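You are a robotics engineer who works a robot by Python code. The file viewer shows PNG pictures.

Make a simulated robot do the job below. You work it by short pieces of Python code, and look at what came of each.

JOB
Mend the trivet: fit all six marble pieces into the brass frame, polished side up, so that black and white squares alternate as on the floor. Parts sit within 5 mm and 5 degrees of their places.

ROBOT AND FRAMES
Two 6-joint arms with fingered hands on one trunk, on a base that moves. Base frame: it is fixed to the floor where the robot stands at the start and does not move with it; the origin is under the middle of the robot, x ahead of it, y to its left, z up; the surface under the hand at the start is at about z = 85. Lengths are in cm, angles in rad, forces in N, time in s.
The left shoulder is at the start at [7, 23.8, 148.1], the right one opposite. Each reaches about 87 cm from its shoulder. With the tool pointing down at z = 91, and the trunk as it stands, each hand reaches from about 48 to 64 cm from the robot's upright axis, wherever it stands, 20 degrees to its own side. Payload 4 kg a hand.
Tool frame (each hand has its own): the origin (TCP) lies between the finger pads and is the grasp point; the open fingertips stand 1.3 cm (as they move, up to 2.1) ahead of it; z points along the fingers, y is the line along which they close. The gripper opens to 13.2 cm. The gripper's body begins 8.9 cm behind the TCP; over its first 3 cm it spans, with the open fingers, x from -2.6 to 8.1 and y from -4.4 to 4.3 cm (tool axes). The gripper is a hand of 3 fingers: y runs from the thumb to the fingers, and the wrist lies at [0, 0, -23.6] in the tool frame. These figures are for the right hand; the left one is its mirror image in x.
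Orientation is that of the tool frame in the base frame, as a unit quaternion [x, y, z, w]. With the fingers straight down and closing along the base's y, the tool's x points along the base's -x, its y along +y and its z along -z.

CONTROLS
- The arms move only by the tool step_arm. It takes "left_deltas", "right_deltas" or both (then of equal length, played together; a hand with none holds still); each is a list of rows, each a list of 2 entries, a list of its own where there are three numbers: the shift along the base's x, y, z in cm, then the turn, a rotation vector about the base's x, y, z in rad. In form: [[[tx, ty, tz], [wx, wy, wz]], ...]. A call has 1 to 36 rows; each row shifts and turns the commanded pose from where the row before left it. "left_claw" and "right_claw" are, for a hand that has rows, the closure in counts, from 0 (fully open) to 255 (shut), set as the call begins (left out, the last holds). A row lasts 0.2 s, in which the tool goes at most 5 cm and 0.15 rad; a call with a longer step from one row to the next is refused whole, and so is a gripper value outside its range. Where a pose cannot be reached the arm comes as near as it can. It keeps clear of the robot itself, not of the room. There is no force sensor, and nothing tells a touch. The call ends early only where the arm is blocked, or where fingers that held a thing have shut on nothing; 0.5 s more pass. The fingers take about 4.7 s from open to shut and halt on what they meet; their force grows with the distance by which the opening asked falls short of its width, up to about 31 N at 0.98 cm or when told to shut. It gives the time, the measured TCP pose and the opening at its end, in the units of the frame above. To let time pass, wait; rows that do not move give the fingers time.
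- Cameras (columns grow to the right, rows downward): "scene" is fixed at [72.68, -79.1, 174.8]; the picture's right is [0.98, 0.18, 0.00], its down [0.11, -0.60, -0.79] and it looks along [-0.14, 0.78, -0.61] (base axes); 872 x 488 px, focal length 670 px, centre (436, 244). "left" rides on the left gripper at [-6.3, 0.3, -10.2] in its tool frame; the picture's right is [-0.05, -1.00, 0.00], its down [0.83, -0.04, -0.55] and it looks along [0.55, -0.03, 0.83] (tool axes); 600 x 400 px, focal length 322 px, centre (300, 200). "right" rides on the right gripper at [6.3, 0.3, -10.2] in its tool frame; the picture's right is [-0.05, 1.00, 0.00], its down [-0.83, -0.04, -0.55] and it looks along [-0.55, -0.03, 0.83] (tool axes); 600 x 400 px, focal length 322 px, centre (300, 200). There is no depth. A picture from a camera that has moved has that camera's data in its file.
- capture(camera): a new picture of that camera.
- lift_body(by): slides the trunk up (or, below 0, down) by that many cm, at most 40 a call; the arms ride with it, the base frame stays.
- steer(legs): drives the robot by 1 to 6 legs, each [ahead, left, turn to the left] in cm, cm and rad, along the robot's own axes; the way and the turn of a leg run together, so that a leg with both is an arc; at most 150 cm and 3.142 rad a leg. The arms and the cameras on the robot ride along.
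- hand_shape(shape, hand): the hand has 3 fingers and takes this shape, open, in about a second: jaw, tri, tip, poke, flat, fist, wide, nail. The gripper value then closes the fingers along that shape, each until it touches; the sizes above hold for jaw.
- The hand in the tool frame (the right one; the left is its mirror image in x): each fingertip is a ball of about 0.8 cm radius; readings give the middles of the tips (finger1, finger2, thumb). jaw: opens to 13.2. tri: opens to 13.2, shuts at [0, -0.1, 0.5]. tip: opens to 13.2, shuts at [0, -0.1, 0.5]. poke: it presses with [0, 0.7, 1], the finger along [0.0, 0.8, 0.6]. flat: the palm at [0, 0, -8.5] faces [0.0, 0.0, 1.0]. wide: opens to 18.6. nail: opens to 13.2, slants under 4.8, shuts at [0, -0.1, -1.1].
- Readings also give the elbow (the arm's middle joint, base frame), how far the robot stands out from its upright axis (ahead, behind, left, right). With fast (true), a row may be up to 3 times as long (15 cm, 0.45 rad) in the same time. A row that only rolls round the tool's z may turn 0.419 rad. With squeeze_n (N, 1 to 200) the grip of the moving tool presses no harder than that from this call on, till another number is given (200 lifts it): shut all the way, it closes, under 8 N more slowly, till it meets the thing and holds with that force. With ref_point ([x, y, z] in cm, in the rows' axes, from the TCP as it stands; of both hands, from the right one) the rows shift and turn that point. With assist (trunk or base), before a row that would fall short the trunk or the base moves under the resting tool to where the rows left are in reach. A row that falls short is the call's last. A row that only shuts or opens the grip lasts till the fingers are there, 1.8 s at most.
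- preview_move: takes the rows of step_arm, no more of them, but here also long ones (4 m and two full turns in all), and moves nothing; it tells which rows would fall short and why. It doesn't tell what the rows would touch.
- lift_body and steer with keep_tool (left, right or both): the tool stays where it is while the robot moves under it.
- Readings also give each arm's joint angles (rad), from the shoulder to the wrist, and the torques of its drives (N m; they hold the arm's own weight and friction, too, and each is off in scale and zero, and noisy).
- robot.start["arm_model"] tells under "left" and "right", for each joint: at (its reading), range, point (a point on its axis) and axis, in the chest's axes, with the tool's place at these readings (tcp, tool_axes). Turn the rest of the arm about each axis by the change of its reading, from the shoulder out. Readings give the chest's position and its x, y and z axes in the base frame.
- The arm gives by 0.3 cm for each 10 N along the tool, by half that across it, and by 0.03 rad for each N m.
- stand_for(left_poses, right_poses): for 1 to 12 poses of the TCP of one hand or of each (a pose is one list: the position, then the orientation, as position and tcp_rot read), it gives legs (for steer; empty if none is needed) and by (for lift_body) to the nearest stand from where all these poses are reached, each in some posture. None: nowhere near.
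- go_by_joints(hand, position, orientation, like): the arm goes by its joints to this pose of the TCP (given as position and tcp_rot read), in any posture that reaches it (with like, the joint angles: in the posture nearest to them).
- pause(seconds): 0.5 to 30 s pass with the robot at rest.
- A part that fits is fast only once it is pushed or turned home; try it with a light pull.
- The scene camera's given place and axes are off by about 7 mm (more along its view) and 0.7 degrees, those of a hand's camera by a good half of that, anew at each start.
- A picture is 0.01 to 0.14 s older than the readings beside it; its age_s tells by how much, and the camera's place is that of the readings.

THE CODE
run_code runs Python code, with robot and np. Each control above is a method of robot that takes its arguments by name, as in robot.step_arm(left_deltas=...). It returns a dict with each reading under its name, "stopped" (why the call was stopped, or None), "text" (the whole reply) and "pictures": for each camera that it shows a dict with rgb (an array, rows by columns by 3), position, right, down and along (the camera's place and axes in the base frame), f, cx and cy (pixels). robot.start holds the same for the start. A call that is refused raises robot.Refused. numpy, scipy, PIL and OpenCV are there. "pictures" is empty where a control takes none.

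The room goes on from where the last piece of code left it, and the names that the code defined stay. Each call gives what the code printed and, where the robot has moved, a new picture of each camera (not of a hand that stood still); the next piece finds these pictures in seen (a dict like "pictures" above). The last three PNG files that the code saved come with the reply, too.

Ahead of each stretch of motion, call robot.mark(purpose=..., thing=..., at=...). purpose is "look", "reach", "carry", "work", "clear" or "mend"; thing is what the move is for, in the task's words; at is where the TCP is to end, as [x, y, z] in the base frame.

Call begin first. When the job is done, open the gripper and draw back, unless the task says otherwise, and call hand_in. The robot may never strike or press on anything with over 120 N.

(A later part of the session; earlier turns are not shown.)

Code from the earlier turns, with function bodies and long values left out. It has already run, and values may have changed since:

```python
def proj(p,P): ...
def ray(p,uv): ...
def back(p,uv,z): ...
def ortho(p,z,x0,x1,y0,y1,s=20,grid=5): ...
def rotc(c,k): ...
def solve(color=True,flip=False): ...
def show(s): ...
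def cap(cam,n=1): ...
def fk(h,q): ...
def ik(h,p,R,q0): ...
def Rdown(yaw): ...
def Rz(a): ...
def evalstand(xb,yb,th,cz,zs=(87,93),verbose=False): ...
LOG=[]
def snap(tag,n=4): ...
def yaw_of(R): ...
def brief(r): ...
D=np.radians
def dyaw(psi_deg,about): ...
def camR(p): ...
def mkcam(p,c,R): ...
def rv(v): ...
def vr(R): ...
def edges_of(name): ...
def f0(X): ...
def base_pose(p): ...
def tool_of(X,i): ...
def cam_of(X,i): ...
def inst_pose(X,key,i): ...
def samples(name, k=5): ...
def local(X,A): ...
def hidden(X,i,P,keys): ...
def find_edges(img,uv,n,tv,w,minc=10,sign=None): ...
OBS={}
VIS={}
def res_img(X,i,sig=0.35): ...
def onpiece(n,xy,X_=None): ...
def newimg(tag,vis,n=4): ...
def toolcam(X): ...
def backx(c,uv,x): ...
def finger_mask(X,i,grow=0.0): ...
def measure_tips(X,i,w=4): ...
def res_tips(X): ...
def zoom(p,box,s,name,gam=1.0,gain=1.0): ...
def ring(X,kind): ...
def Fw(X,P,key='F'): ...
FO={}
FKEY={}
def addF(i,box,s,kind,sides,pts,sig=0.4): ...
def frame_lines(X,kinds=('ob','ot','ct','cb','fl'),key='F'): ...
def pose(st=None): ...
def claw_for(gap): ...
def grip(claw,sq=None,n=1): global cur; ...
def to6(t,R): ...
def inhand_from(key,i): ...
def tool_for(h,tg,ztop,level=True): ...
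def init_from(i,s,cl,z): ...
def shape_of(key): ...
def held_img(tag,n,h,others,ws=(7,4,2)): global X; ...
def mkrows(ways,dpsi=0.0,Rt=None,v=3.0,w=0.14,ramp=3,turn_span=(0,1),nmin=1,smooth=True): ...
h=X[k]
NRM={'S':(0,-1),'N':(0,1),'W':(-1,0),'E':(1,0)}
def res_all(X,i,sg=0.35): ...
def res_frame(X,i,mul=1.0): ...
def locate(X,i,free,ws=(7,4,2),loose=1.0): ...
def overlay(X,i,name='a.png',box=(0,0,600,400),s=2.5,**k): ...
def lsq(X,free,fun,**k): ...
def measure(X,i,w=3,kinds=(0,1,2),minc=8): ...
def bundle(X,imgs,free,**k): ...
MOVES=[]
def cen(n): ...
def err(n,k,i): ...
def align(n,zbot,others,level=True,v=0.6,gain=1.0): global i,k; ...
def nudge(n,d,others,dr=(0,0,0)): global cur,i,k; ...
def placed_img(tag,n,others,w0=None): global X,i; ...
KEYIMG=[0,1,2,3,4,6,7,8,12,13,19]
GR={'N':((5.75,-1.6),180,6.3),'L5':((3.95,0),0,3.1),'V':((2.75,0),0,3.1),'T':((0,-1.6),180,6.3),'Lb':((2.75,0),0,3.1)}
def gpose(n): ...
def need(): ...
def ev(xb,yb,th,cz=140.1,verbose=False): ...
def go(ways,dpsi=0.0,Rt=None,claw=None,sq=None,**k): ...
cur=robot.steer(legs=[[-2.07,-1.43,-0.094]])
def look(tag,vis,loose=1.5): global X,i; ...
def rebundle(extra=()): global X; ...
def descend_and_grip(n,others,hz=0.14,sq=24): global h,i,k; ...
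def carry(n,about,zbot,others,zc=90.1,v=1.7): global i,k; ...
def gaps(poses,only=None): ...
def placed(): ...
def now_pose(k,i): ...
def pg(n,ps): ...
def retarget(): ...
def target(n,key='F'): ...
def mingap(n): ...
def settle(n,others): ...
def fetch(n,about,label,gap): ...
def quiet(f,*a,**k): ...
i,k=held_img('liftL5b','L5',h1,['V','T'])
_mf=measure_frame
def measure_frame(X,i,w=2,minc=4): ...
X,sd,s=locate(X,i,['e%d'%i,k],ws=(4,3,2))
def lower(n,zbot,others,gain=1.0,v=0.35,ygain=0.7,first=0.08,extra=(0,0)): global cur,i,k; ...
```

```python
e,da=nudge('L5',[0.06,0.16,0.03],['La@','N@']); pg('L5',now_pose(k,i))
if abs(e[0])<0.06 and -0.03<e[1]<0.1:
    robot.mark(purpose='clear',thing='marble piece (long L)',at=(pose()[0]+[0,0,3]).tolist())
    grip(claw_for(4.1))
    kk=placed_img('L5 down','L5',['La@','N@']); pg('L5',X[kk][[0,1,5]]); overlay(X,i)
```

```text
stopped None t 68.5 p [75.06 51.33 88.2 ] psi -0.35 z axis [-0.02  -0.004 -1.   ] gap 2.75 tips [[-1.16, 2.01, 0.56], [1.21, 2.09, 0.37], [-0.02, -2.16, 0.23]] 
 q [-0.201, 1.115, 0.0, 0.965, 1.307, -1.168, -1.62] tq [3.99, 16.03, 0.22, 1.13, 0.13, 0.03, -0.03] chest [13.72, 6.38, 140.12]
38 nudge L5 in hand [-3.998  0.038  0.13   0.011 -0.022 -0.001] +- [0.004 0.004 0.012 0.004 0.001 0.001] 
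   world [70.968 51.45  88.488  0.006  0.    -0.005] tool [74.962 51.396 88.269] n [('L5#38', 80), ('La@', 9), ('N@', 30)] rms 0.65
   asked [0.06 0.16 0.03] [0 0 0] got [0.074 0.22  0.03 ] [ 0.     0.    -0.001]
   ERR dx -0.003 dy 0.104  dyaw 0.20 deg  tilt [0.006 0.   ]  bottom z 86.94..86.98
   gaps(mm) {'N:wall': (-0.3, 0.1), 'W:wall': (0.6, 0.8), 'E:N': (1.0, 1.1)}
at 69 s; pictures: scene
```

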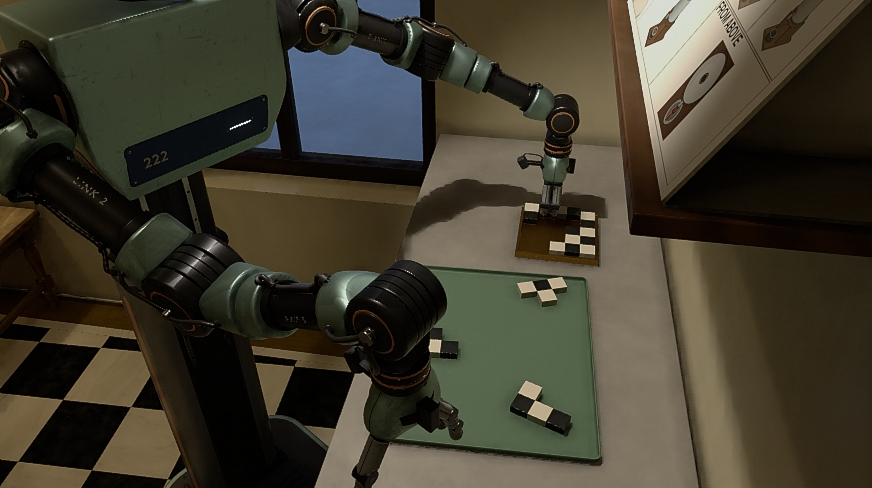

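```python
robot.mark(purpose='clear',thing='marble piece (long L)',at=(pose()[0]+[0,0,3]).tolist())
grip(claw_for(4.1))
kk=placed_img('L5 down','L5',['La@','N@']); pg('L5',X[kk][[0,1,5]]); overlay(X,i)
```

```text
stopped None t 69.7 p [75.01 51.34 88.37] psi -0.35 z axis [-0.02  -0.004 -1.   ] gap 4.07 tips [[-1.24, 2.82, 0.53], [1.23, 2.86, 0.5], [0.0, -2.96, 0.42]] 
 q [-0.201, 1.117, 0.0, 0.965, 1.307, -1.168, -1.62] tq [4.13, 14.51, 0.19, 1.35, 0.07, -0.02, 0.02] chest [13.69, 6.37, 140.13]
39 L5 down [70.992 51.383 88.096  0.072 -0.02   0.015] [0.006 0.007 0.02  0.004 0.002 0.001] tool [74.967 51.42  88.355] [('L5!39', 79), ('La@', 9), ('N@', 33)] rms 0.64
   ERR dx 0.064 dy 0.213  dyaw 1.38 deg  tilt [ 0.072 -0.02 ]  bottom z 86.21..86.94
   gaps(mm) {'N:wall': (-1.9, 1.2), 'W:wall': (0.5, 2.0), 'E:N': (0.5, 1.2)}
at 70 s; pictures: scene, left, a.png
```

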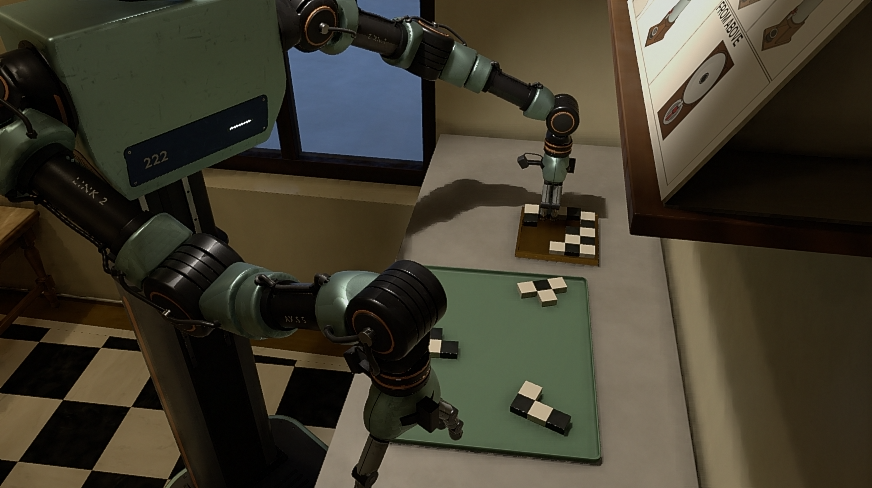

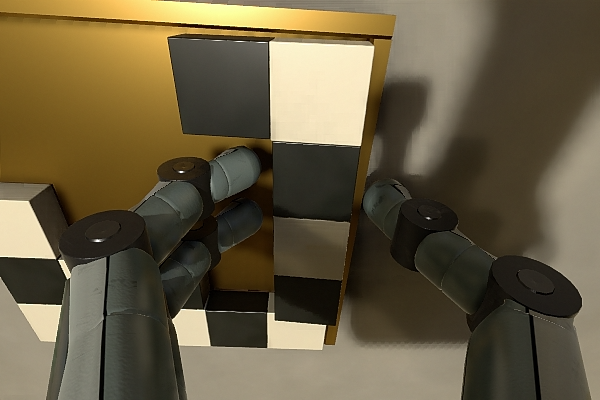

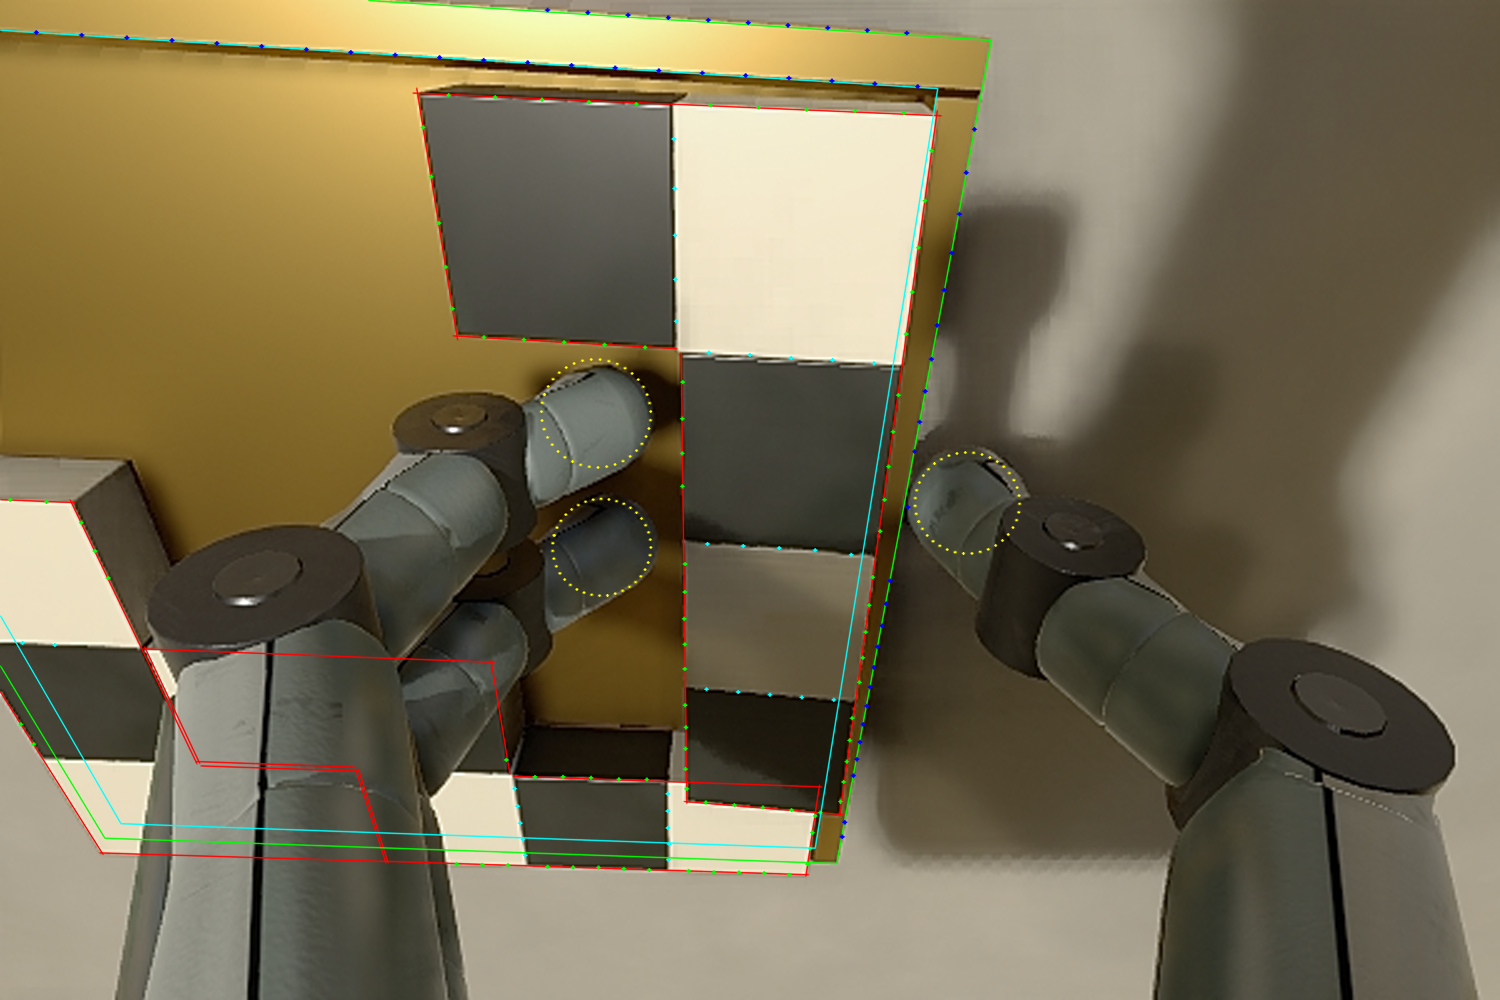

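```python
def free_img(tag,n,others,w0):
    global X,i
    i=newimg(tag,[]); kk='%s!%d'%(n,i); VIS[i]=[kk]+list(others); best=None
    for w in w0:
        Y=dict(X); Y[kk]=np.array(w,float); Y,sd,s=locate(Y,i,['e%d'%i,kk]); r_=res_img(Y,i); m=len(OBS[i][0][1]); sc=(np.abs(r_[:m])<1).sum()
        if best is None or sc>best[0]: best=(sc,Y,list(OBS[i]),list(FO[i]),np.sqrt(np.mean(s.fun**2)))
    X=best[1]; OBS[i]=best[2]; FO[i]=best[3]
    print(i,tag,X[kk],'tool',tool_of(X,i)[0],[(o[0],len(o[1])) for o in OBS[i]],'good',best[0],'rms %.2f'%best[4]); err(n,kk,i); pg(n,now_pose(kk,i))
    return kk
def flat(n): tg=target(n); return [tg[0],tg[1],X['zf'],0,0,tg[2]]
def rel(ds,claw=None):
    global cur
    kw={} if claw is None else {'left_claw':claw}
    cur=robot.step_arm(left_deltas=[[list(map(float,d)),[0,0,0]] for d in ds],**kw); brief(cur)
robot.mark(purpose='mend',thing='marble piece (long L)',at=(pose()[0]+[3.3,-0.7,0]).tolist())
rel([[0.8,0,0],[1.2,0,0],[0.9,-0.05,0],[0.4,-0.15,0],[0,-0.15,0],[0,-0.13,0],[0,-0.12,0]])
kk=free_img('L5 push','L5',['La@','N@'],[X[kk],flat('L5')]); overlay(X,i)
```

```text
stopped None t 71.4 p [78.27 50.97 88.23] psi -0.35 z axis [-0.02  -0.004 -1.   ] gap 4.05 tips [[-1.24, 2.82, 0.53], [1.23, 2.86, 0.5], [0.0, -2.96, 0.42]] 
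 q [0.098, 1.011, 0.0, 0.75, 1.098, -1.264, -1.738] tq [5.34, 15.5, 0.19, 2.66, 0.13, 0.06, 0.05] chest [13.71, 6.34, 140.13]
40 L5 push [71.028 51.409 87.694  0.001 -0.005 -0.007] tool [78.283 50.895 88.26 ] [('L5!40', 51), ('La@', 12), ('N@', 35)] good 42 rms 0.57
   ERR dx 0.063 dy 0.048  dyaw 0.11 deg  tilt [ 0.001 -0.005]  bottom z 86.17..86.24
   gaps(mm) {'N:wall': (0.3, 0.5), 'W:wall': (1.3, 1.4), 'E:N': (0.3, 0.4)}
at 71 s; pictures: scene, left, a.png
```

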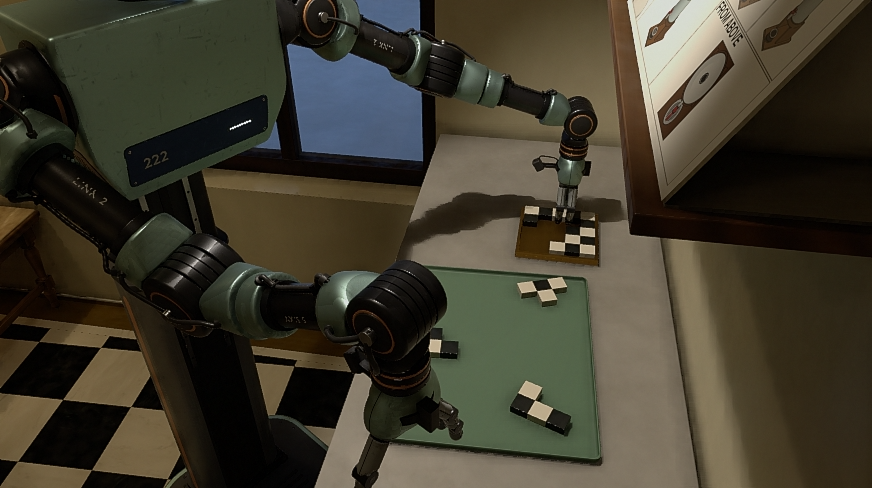

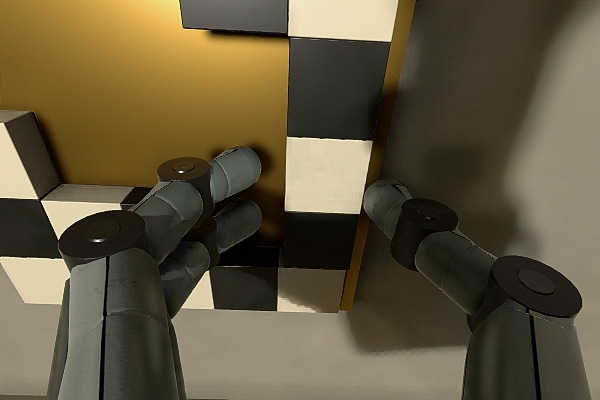

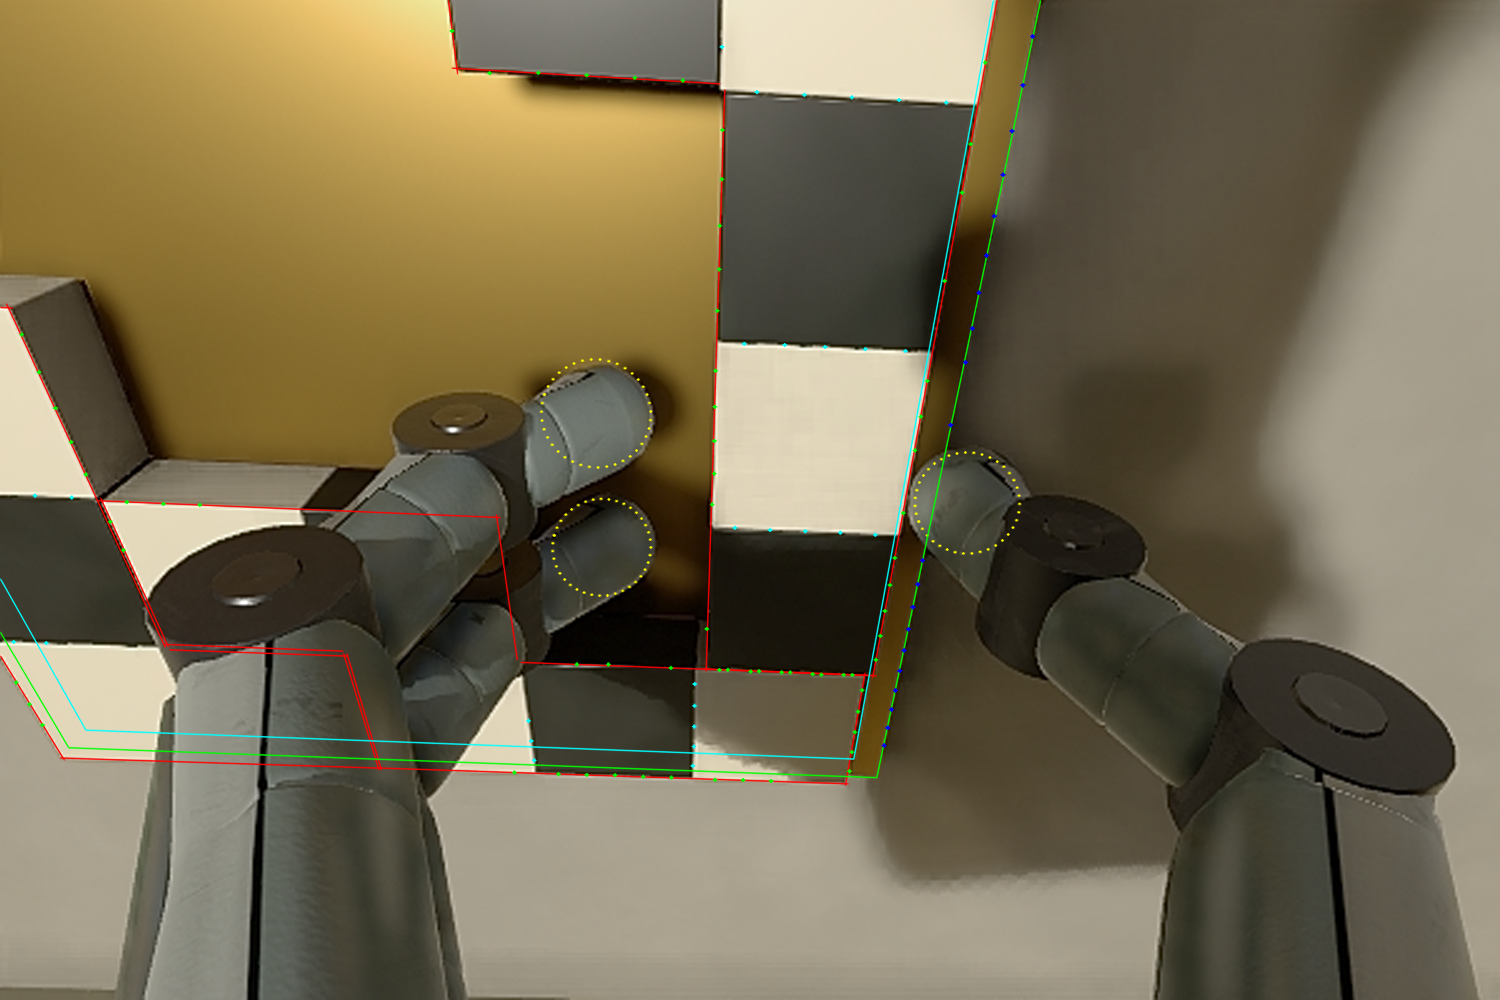

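```python
settle('L5',['La@','N@']); GR['V']=((2.7,0),0,3.1)
fetch('V',5,'marble piece (small corner of three squares)',4.07)
look('overV',['V','Lb']); print(gpose('V'))
KEYIMG.append(i); quiet(rebundle); retarget(); pg('V',target('V')); print(gpose('V'),pose()[0])
overlay(X,i)
```

```text
18 rows
stopped None t 76.3 p [59.01  5.78 89.06] psi 4.93 z axis [ 0.002  0.    -1.   ] gap 4.09 tips [[-1.24, 2.82, 0.53], [1.23, 2.86, 0.5], [0.0, -2.96, 0.42]] 
 q [-0.072, -0.016, 0.0, 1.887, -0.017, -1.812, -0.937] tq [6.46, 0.28, 0.19, 6.11, 0.13, 0.04, 0.02] chest [13.4, 6.35, 140.24]
41 overV e [ 0.044 -0.063 -0.043  0.     0.001  0.   ] tool [59.024  5.679 88.983] psi 4.96 [ 0.001 -0.    -1.   ] rms 0.59 [('V', 44), ('Lb', 8)]
(array([58.767,  5.817]), np.float64(4.8572407359650995))
   gaps(mm) {'W:wall': (0.9, 0.9), 'S:wall': (0.9, 1.0), 'E:La': (1.4, 1.6)}
(array([58.761,  5.825]), np.float64(4.8101080099727325)) [59.014  5.693 88.989]
at 76 s; pictures: scene, left, a.png
```

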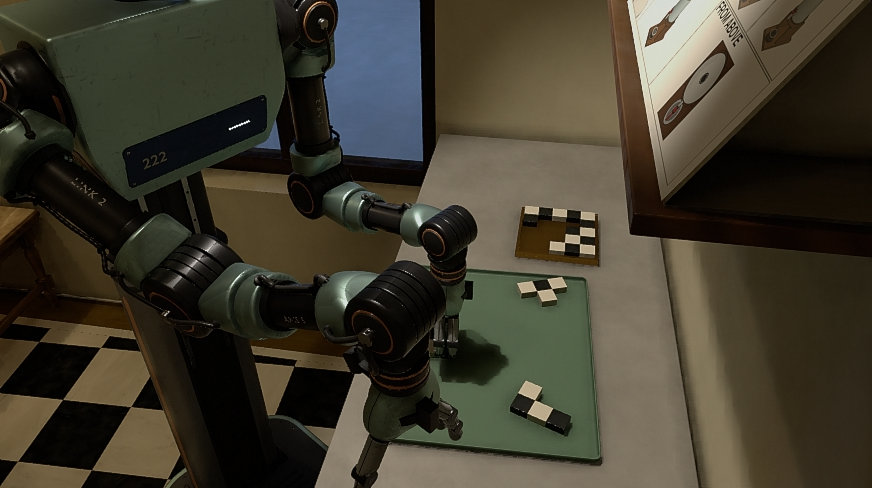

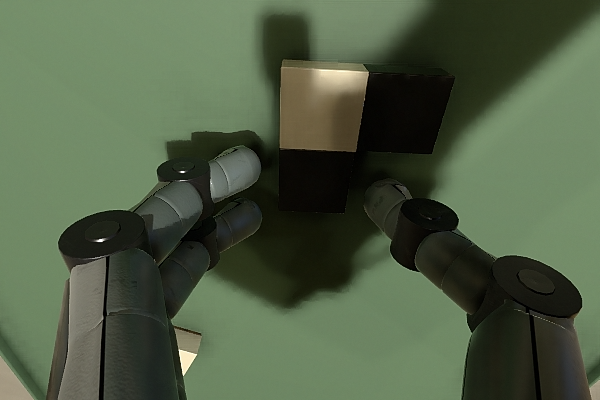

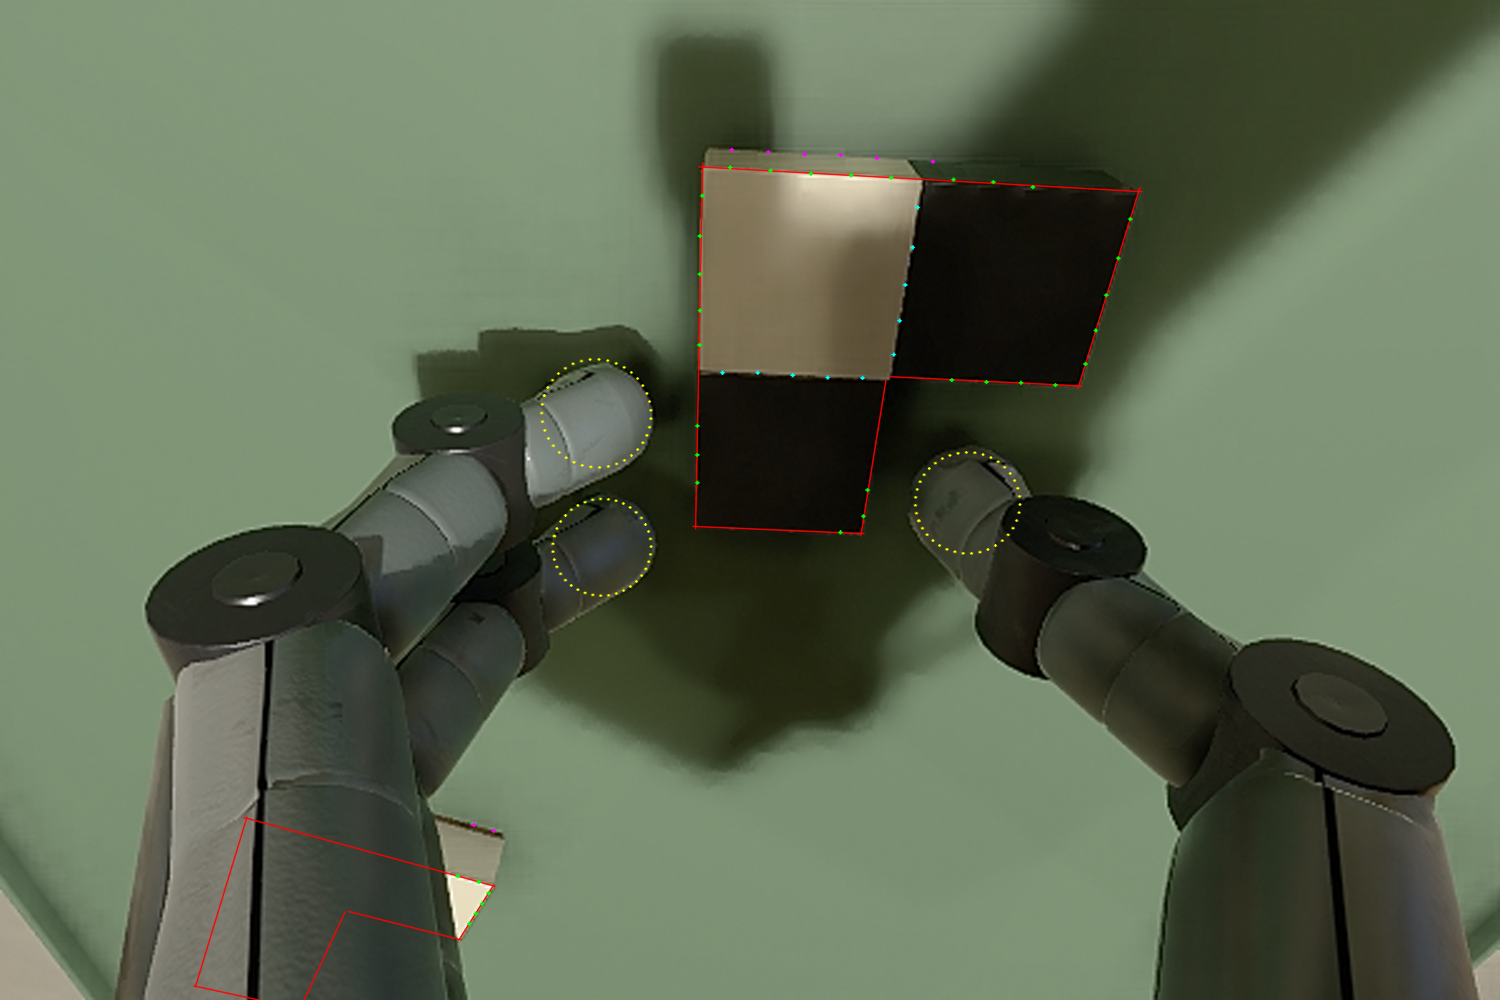

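```python
def descend_and_grip(n,others,hz=0.13,sq=24,gain=0.75):
    global i,k,h
    g,psi=gpose(n); p0=pose()[0]; g=p0[:2]+gain*(g-p0[:2])
    go([[g[0],g[1],p0[2]-0.6],[g[0],g[1],X['zt']-hz]],dyaw(psi,0),Rdown(D(psi)),v=0.8,smooth=False,ramp=1)
    look('at '+n,[n]+others)
    h=inhand_from(n,i); G_=np.r_[GR[shape_of(n)][0],0]; off=h[:3]+rv([0,0,h[5]])@G_; print('   grasp point in the tool',off)
    assert abs(off[0])<0.3 and abs(off[1])<0.35 and off[2]>hz-0.08,off
    grip(255,sq)
    h[1]+=0.05-off[1]
    i,k=held_img('grip '+n,shape_of(n),h,others); h=X[k].copy()
descend_and_grip('V',['Lb'])
t,R=tool_for(h,target('V'),89.9,False)
robot.mark(purpose='carry',thing='marble piece (small corner of three squares)',at=[t[0],t[1],88.25])
go([pose()[0]+[0,0,1.2]],v=0.62)
i,k=held_img('liftV','V',h,['Lb']); print(X[k]-h); overlay(X,i)
```

```text
3 rows
stopped None t 77.4 p [58.69  5.96 86.88] psi 4.93 z axis [ 0.002  0.    -1.   ] gap 4.12 tips [[-1.24, 2.82, 0.53], [1.23, 2.86, 0.5], [0.0, -2.96, 0.42]] 
 q [-0.089, -0.012, 0.0, 1.838, -0.014, -1.744, -0.935] tq [5.02, 0.01, 0.2, 6.45, -0.08, -0.02, 0.01] chest [13.36, 6.34, 140.24]
42 at V e [ 0.046 -0.059  0.075 -0.001  0.     0.003] tool [58.681  5.864 86.893] psi 5.06 [ 0.001 -0.001 -1.   ] rms 0.69 [('V', 40), ('Lb', 1)]
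   grasp point in the tool [ 0.076 -0.046  0.127]
stopped None t 78.7 p [58.65  6.01 86.85] psi 4.93 z axis [ 0.002  0.    -1.   ] gap 2.75 tips [[-1.13, 2.07, 0.61], [1.21, 1.99, 0.51], [0.01, -2.16, 0.31]] 
 q [-0.093, -0.014, 0.0, 1.84, -0.016, -1.745, -0.935] tq [5.64, 0.23, 0.23, 6.72, 0.13, 0.04, -0.01] chest [13.4, 6.36, 140.23]
43 grip V in hand [-2.603  0.039  0.173  0.01  -0.002  0.007] +- [0.008 0.005 0.02  0.004 0.004 0.002] 
   world [55.998  5.787 86.963  0.01  -0.002  0.093] tool [58.595  5.971 86.793] n [('V#43', 36)] rms 0.61
2 rows
stopped None t 79.5 p [58.73  5.95 87.9 ] psi 4.93 z axis [ 0.004  0.    -1.   ] gap 2.72 tips [[-1.13, 2.07, 0.61], [1.21, 1.99, 0.51], [0.01, -2.16, 0.31]] 
 q [-0.089, -0.017, 0.0, 1.871, -0.021, -1.778, -0.937] tq [6.67, -0.68, 0.19, 6.89, -0.06, -0.12, -0.03] chest [13.4, 6.35, 140.23]
44 liftV in hand [-2.615  0.036  0.148  0.007 -0.016  0.008] +- [0.008 0.005 0.019 0.004 0.003 0.002] 
   world [56.079  5.674 88.039  0.009 -0.019  0.094] tool [58.687  5.862 87.901] n [('V#44', 43), ('Lb', 1)] rms 0.63
[-0.011 -0.003 -0.024 -0.002 -0.014  0.   ]
at 80 s; pictures: scene, left, a.png
```

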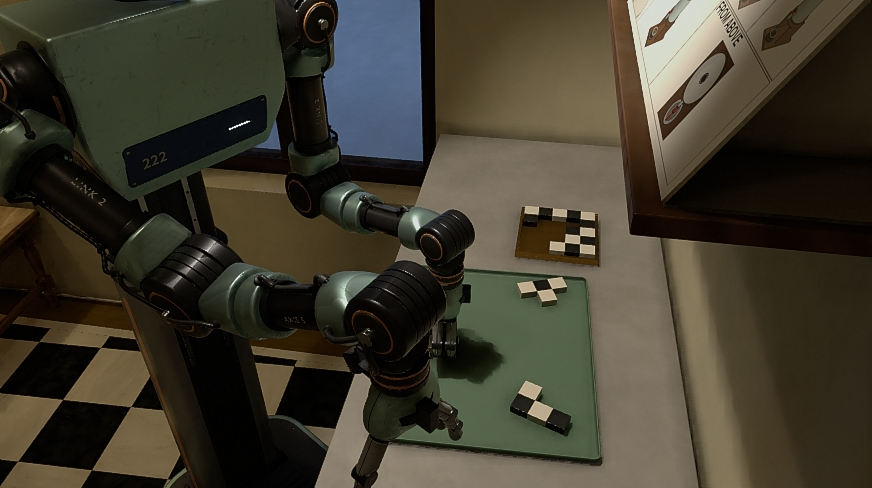

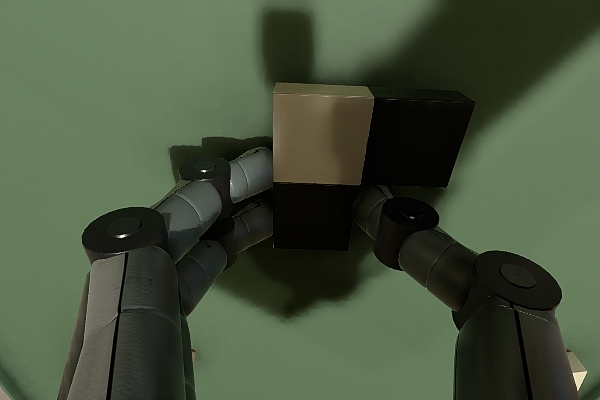

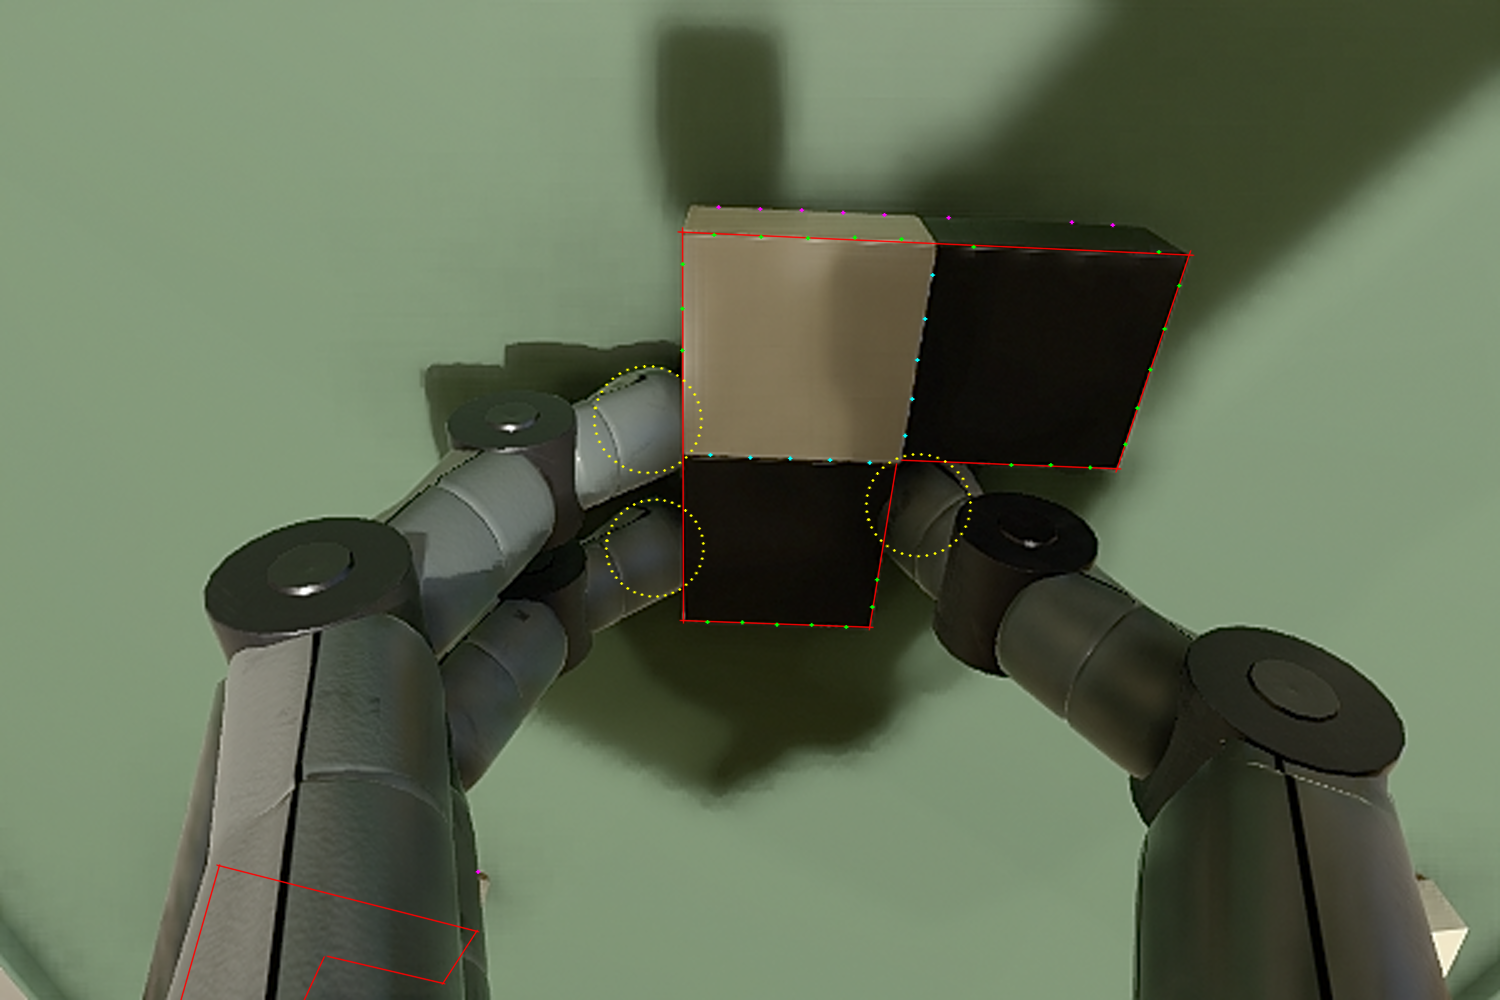

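```python
IN=['La@','N@','L5@']
carry('V',0,88.0,IN+['T'],zc=89.8,v=1.7)
KEYIMG.append(i); quiet(rebundle); retarget(); err('V',k,i); pg('V',now_pose(k,i)); pg('V',target('V'))
overlay(X,i)
```

```text
24 rows
stopped None t 85.3 p [73.51 38.55 89.71] psi -1.26 z axis [-0.012 -0.008 -1.   ] gap 2.72 tips [[-1.13, 2.07, 0.61], [1.21, 1.99, 0.51], [0.01, -2.16, 0.31]] 
 q [-0.281, 1.096, 0.0, 1.422, 1.15, -1.23, -1.183] tq [4.52, 13.25, 0.16, 2.7, 0.15, 0.02, 0.04] chest [13.54, 6.44, 140.19]
45 overF V in hand [-2.616  0.035  0.129  0.012 -0.02   0.009] +- [0.007 0.005 0.018 0.005 0.003 0.002] 
   world [70.884 38.499 89.72   0.002 -0.008 -0.013] tool [73.496 38.407 89.558] n [('V#45', 46), ('La@', 39), ('N@', 40), ('L5@', 21), ('T', 36)] rms 0.58
   slip [-0.001 -0.001 -0.019  0.004 -0.004  0.001]
   ERR dx 0.005 dy -0.068  dyaw -0.32 deg  tilt [ 0.002 -0.008]  bottom z 88.19..88.25
   ERR dx 0.004 dy -0.067  dyaw -0.32 deg  tilt [ 0.002 -0.007]  bottom z 88.19..88.24
   gaps(mm) {'W:wall': (0.8, 1.1), 'S:wall': (0.1, 0.4), 'E:La': (1.3, 1.7)}
   gaps(mm) {'W:wall': (0.9, 0.9), 'S:wall': (0.9, 1.0), 'E:La': (1.4, 1.5)}
at 85 s; pictures: scene, left, a.png
```

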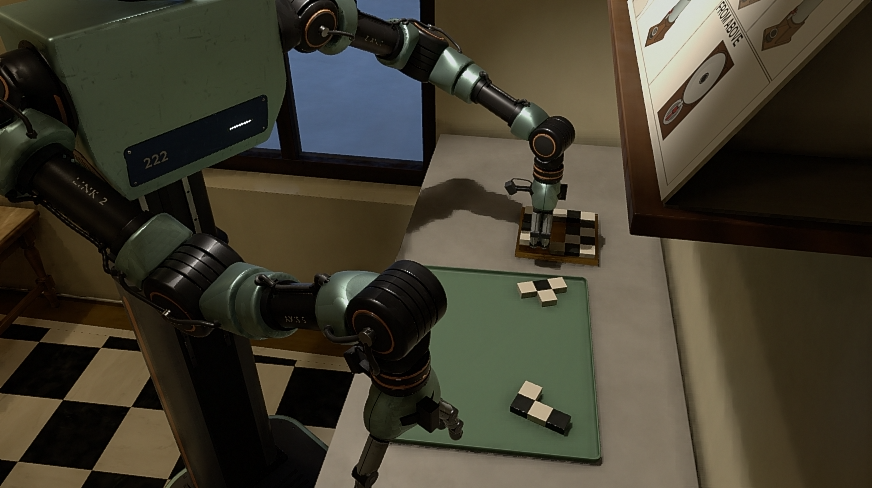

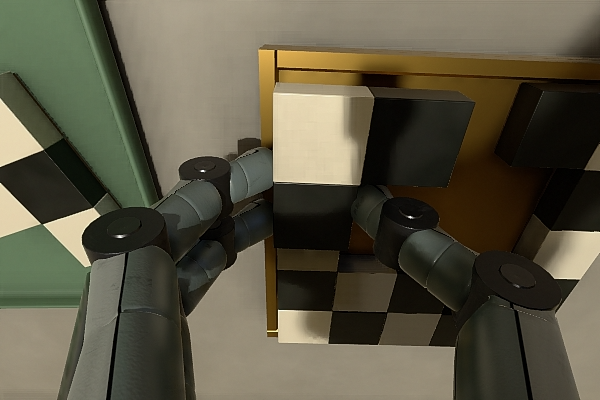

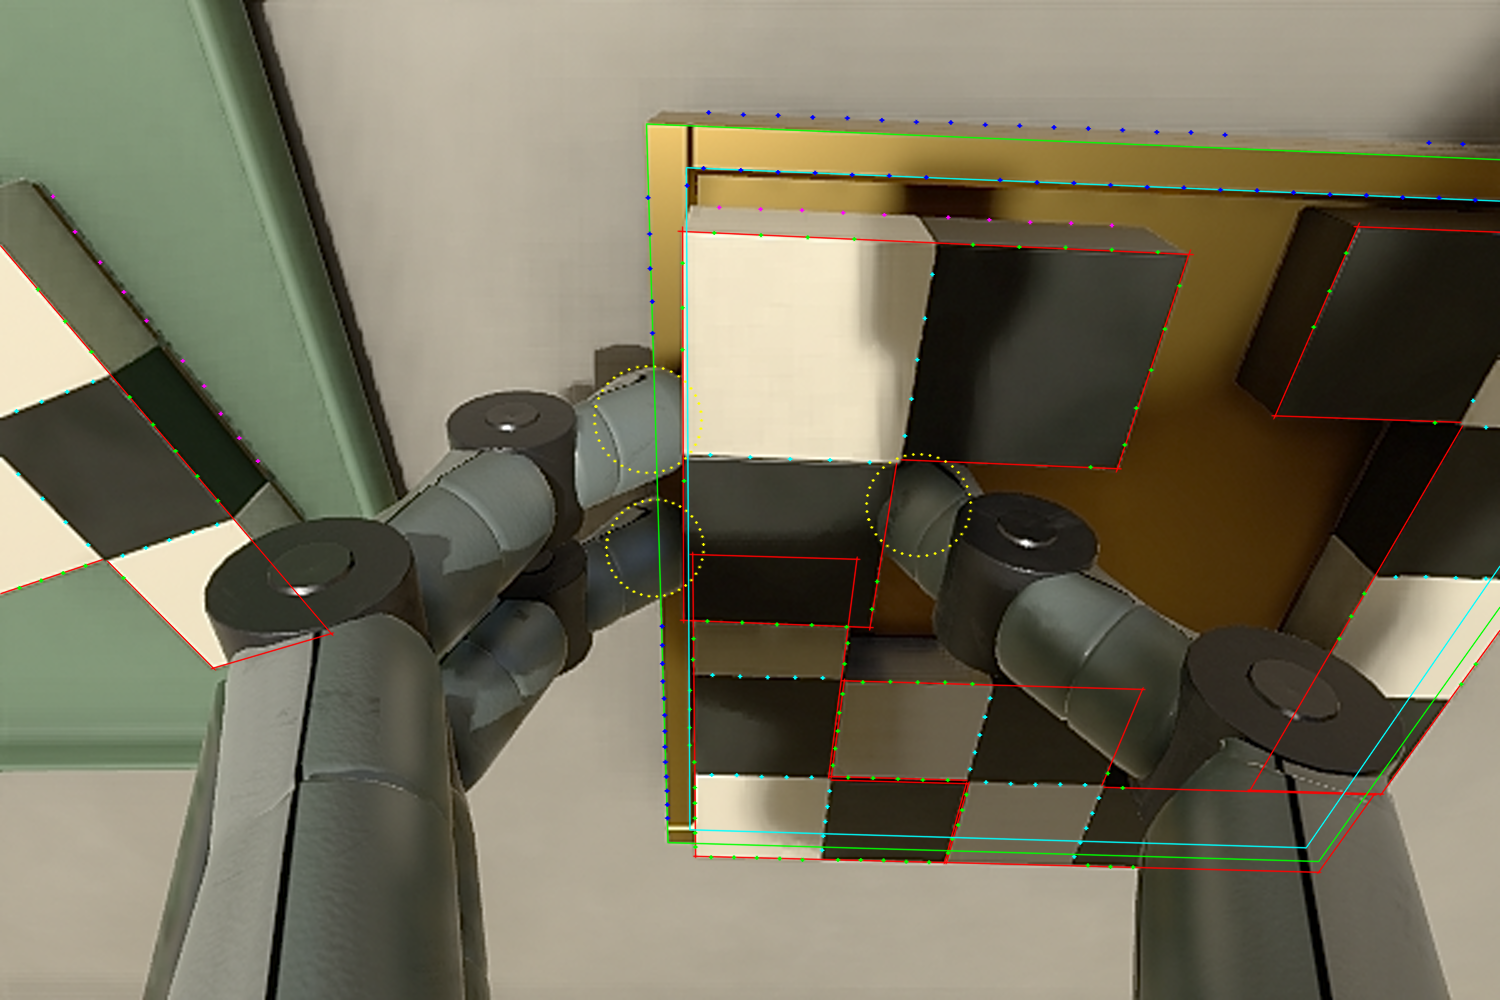

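```python
e,da=lower('V',87.83,IN+['T'],extra=(0,0.03),gain=0.7,ygain=0.4,first=0.2)
gp=gaps(dict(placed(),V=now_pose(k,i)),'V')
if min(gp[('V','E','La')])>0.0:
    e,da=lower('V',87.02,IN+['T'],extra=(0,0.04),gain=0.8,ygain=0.4,first=0.15)
```

```text
stopped None t 86.2 p [73.52 38.52 89.13] psi -0.80 z axis [-0.012 -0.008 -1.   ] gap 2.72 tips [[-1.13, 2.07, 0.61], [1.21, 1.99, 0.51], [0.01, -2.16, 0.31]] 
 q [-0.271, 1.079, 0.0, 1.408, 1.138, -1.232, -1.19] tq [4.58, 12.69, 0.19, 2.56, 0.14, 0.05, 0.02] chest [13.55, 6.44, 140.19]
46 lower V in hand [-2.614  0.034  0.126  0.011 -0.02   0.009] +- [0.007 0.004 0.018 0.005 0.003 0.002] 
   world [70.87  38.566 89.213  0.001 -0.007 -0.007] tool [73.482 38.488 89.054] n [('V#46', 47), ('La@', 41), ('N@', 41), ('L5@', 18), ('T', 32)] rms 0.57
   asked [-0.     0.072 -0.385] [0.    0.    0.002] got [-0.016  0.073 -0.508] [-0.001  0.     0.005]
   ERR dx -0.018 dy -0.002  dyaw -0.01 deg  tilt [ 0.001 -0.007]  bottom z 87.68..87.73
   gaps(mm) {'W:wall': (0.7, 0.7), 'S:wall': (0.9, 1.0), 'E:La': (1.5, 1.7)}
stopped None t 87.1 p [73.37 38.59 88.33] psi -0.81 z axis [-0.014 -0.01  -1.   ] gap 2.72 tips [[-1.13, 2.07, 0.61], [1.21, 1.99, 0.51], [0.01, -2.16, 0.31]] 
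 q [-0.262, 1.058, 0.0, 1.391, 1.122, -1.23, -1.204] tq [5.31, 12.65, 0.26, 2.33, -0.03, -0.03, -0.04] chest [13.54, 6.44, 140.18]
47 lower V in hand [-2.627  0.028  0.156  0.008 -0.017  0.008] +- [0.007 0.005 0.019 0.005 0.003 0.002] 
   world [70.703 38.674 88.575 -0.003 -0.002 -0.005] tool [73.326 38.609 88.381] n [('V#47', 46), ('La@', 43), ('N@', 44), ('L5@', 11), ('T', 23)] rms 0.68
   asked [ 0.014  0.034 -0.684] [0. 0. 0.] got [-0.155  0.121 -0.673] [-0.001  0.002  0.003]
   ERR dx -0.195 dy 0.102  dyaw 0.12 deg  tilt [-0.003 -0.002]  bottom z 87.04..87.07
   gaps(mm) {'W:wall': (-1.2, -1.0), 'S:wall': (1.9, 2.1), 'E:La': (3.3, 3.5)}
at 87 s; pictures: scene, left
```

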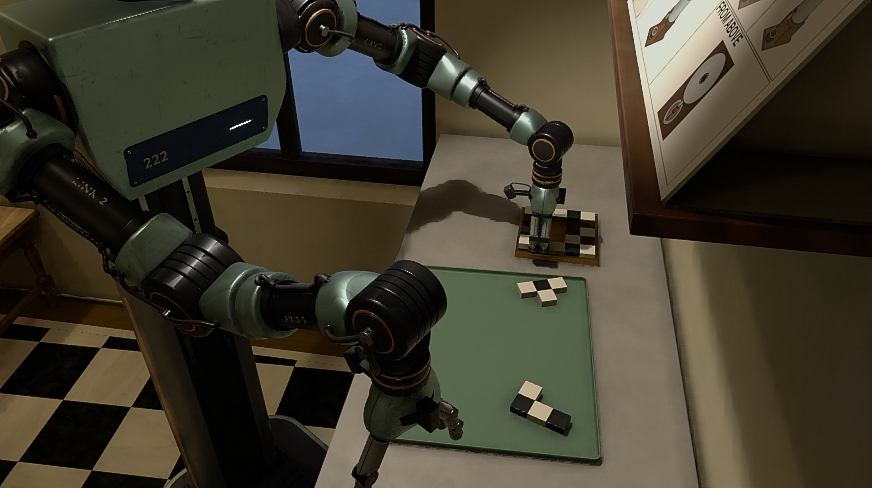

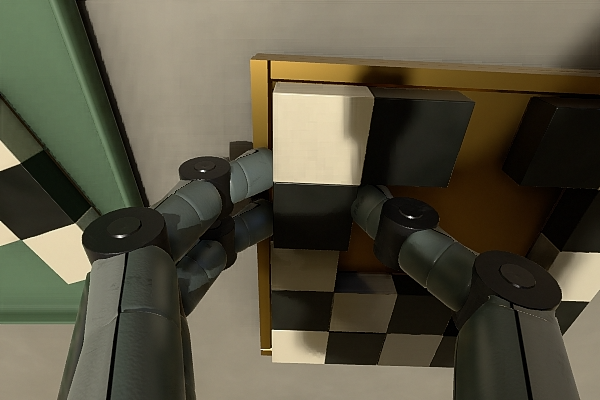

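```python
e,da=nudge('V',[0.18,-0.05,-0.08],IN+['T']); pg('V',now_pose(k,i))
if -0.03<e[0]<0.09 and -0.01<e[1]<0.09:
    robot.mark(purpose='clear',thing='marble piece (small corner of three squares)',at=(pose()[0]+[0,0,3]).tolist())
    grip(claw_for(4.0))
    kk=placed_img('V down','V',IN+['T']); pg('V',X[kk][[0,1,5]]); overlay(X,i)
```

```text
stopped None t 87.5 p [73.61 38.49 88.3 ] psi -0.80 z axis [-0.012 -0.008 -1.   ] gap 2.72 tips [[-1.13, 2.07, 0.61], [1.21, 1.99, 0.51], [0.01, -2.16, 0.31]] 
 q [-0.248, 1.047, 0.0, 1.381, 1.11, -1.237, -1.211] tq [5.13, 12.84, 0.23, 2.6, -0.03, -0.06, -0.01] chest [13.55, 6.44, 140.18]
48 nudge V in hand [-2.617  0.031  0.136  0.01  -0.019  0.008] +- [0.007 0.005 0.018 0.004 0.003 0.002] 
   world [70.94  38.587 88.441 -0.001 -0.007 -0.005] tool [73.555 38.519 88.274] n [('V#48', 49), ('La@', 43), ('N@', 42), ('L5@', 14), ('T', 24)] rms 0.65
   asked [ 0.18 -0.05 -0.08] [0 0 0] got [ 0.228 -0.089 -0.107] [ 0.    -0.002  0.   ]
   ERR dx 0.050 dy 0.019  dyaw 0.12 deg  tilt [-0.001 -0.007]  bottom z 86.91..86.96
   gaps(mm) {'W:wall': (1.3, 1.5), 'S:wall': (1.1, 1.3), 'E:La': (0.9, 1.0)}
stopped None t 88.7 p [73.66 38.51 88.29] psi -0.69 z axis [-0.014 -0.008 -1.   ] gap 3.91 tips [[-1.15, 2.83, 0.59], [1.21, 2.77, 0.53], [0.03, -2.86, 0.4]] 
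 q [-0.243, 1.044, 0.0, 1.377, 1.107, -1.241, -1.213] tq [4.73, 12.1, 0.19, 2.52, 0.05, -0.03, 0.03] chest [13.53, 6.43, 140.19]
49 V down [71.008 38.671 87.677  0.003 -0.011 -0.024] [0.008 0.006 0.021 0.005 0.004 0.002] tool [73.597 38.542 88.267] [('V!49', 52), ('La@', 50), ('N@', 46), ('L5@', 13), ('T', 22)] rms 0.67
   ERR dx 0.143 dy 0.088  dyaw -0.97 deg  tilt [ 0.003 -0.011]  bottom z 86.14..86.22
   gaps(mm) {'W:wall': (1.7, 2.8), 'S:wall': (1.2, 2.2), 'E:La': (0.0, 0.7)}
at 89 s; pictures: scene, left, a.png
```

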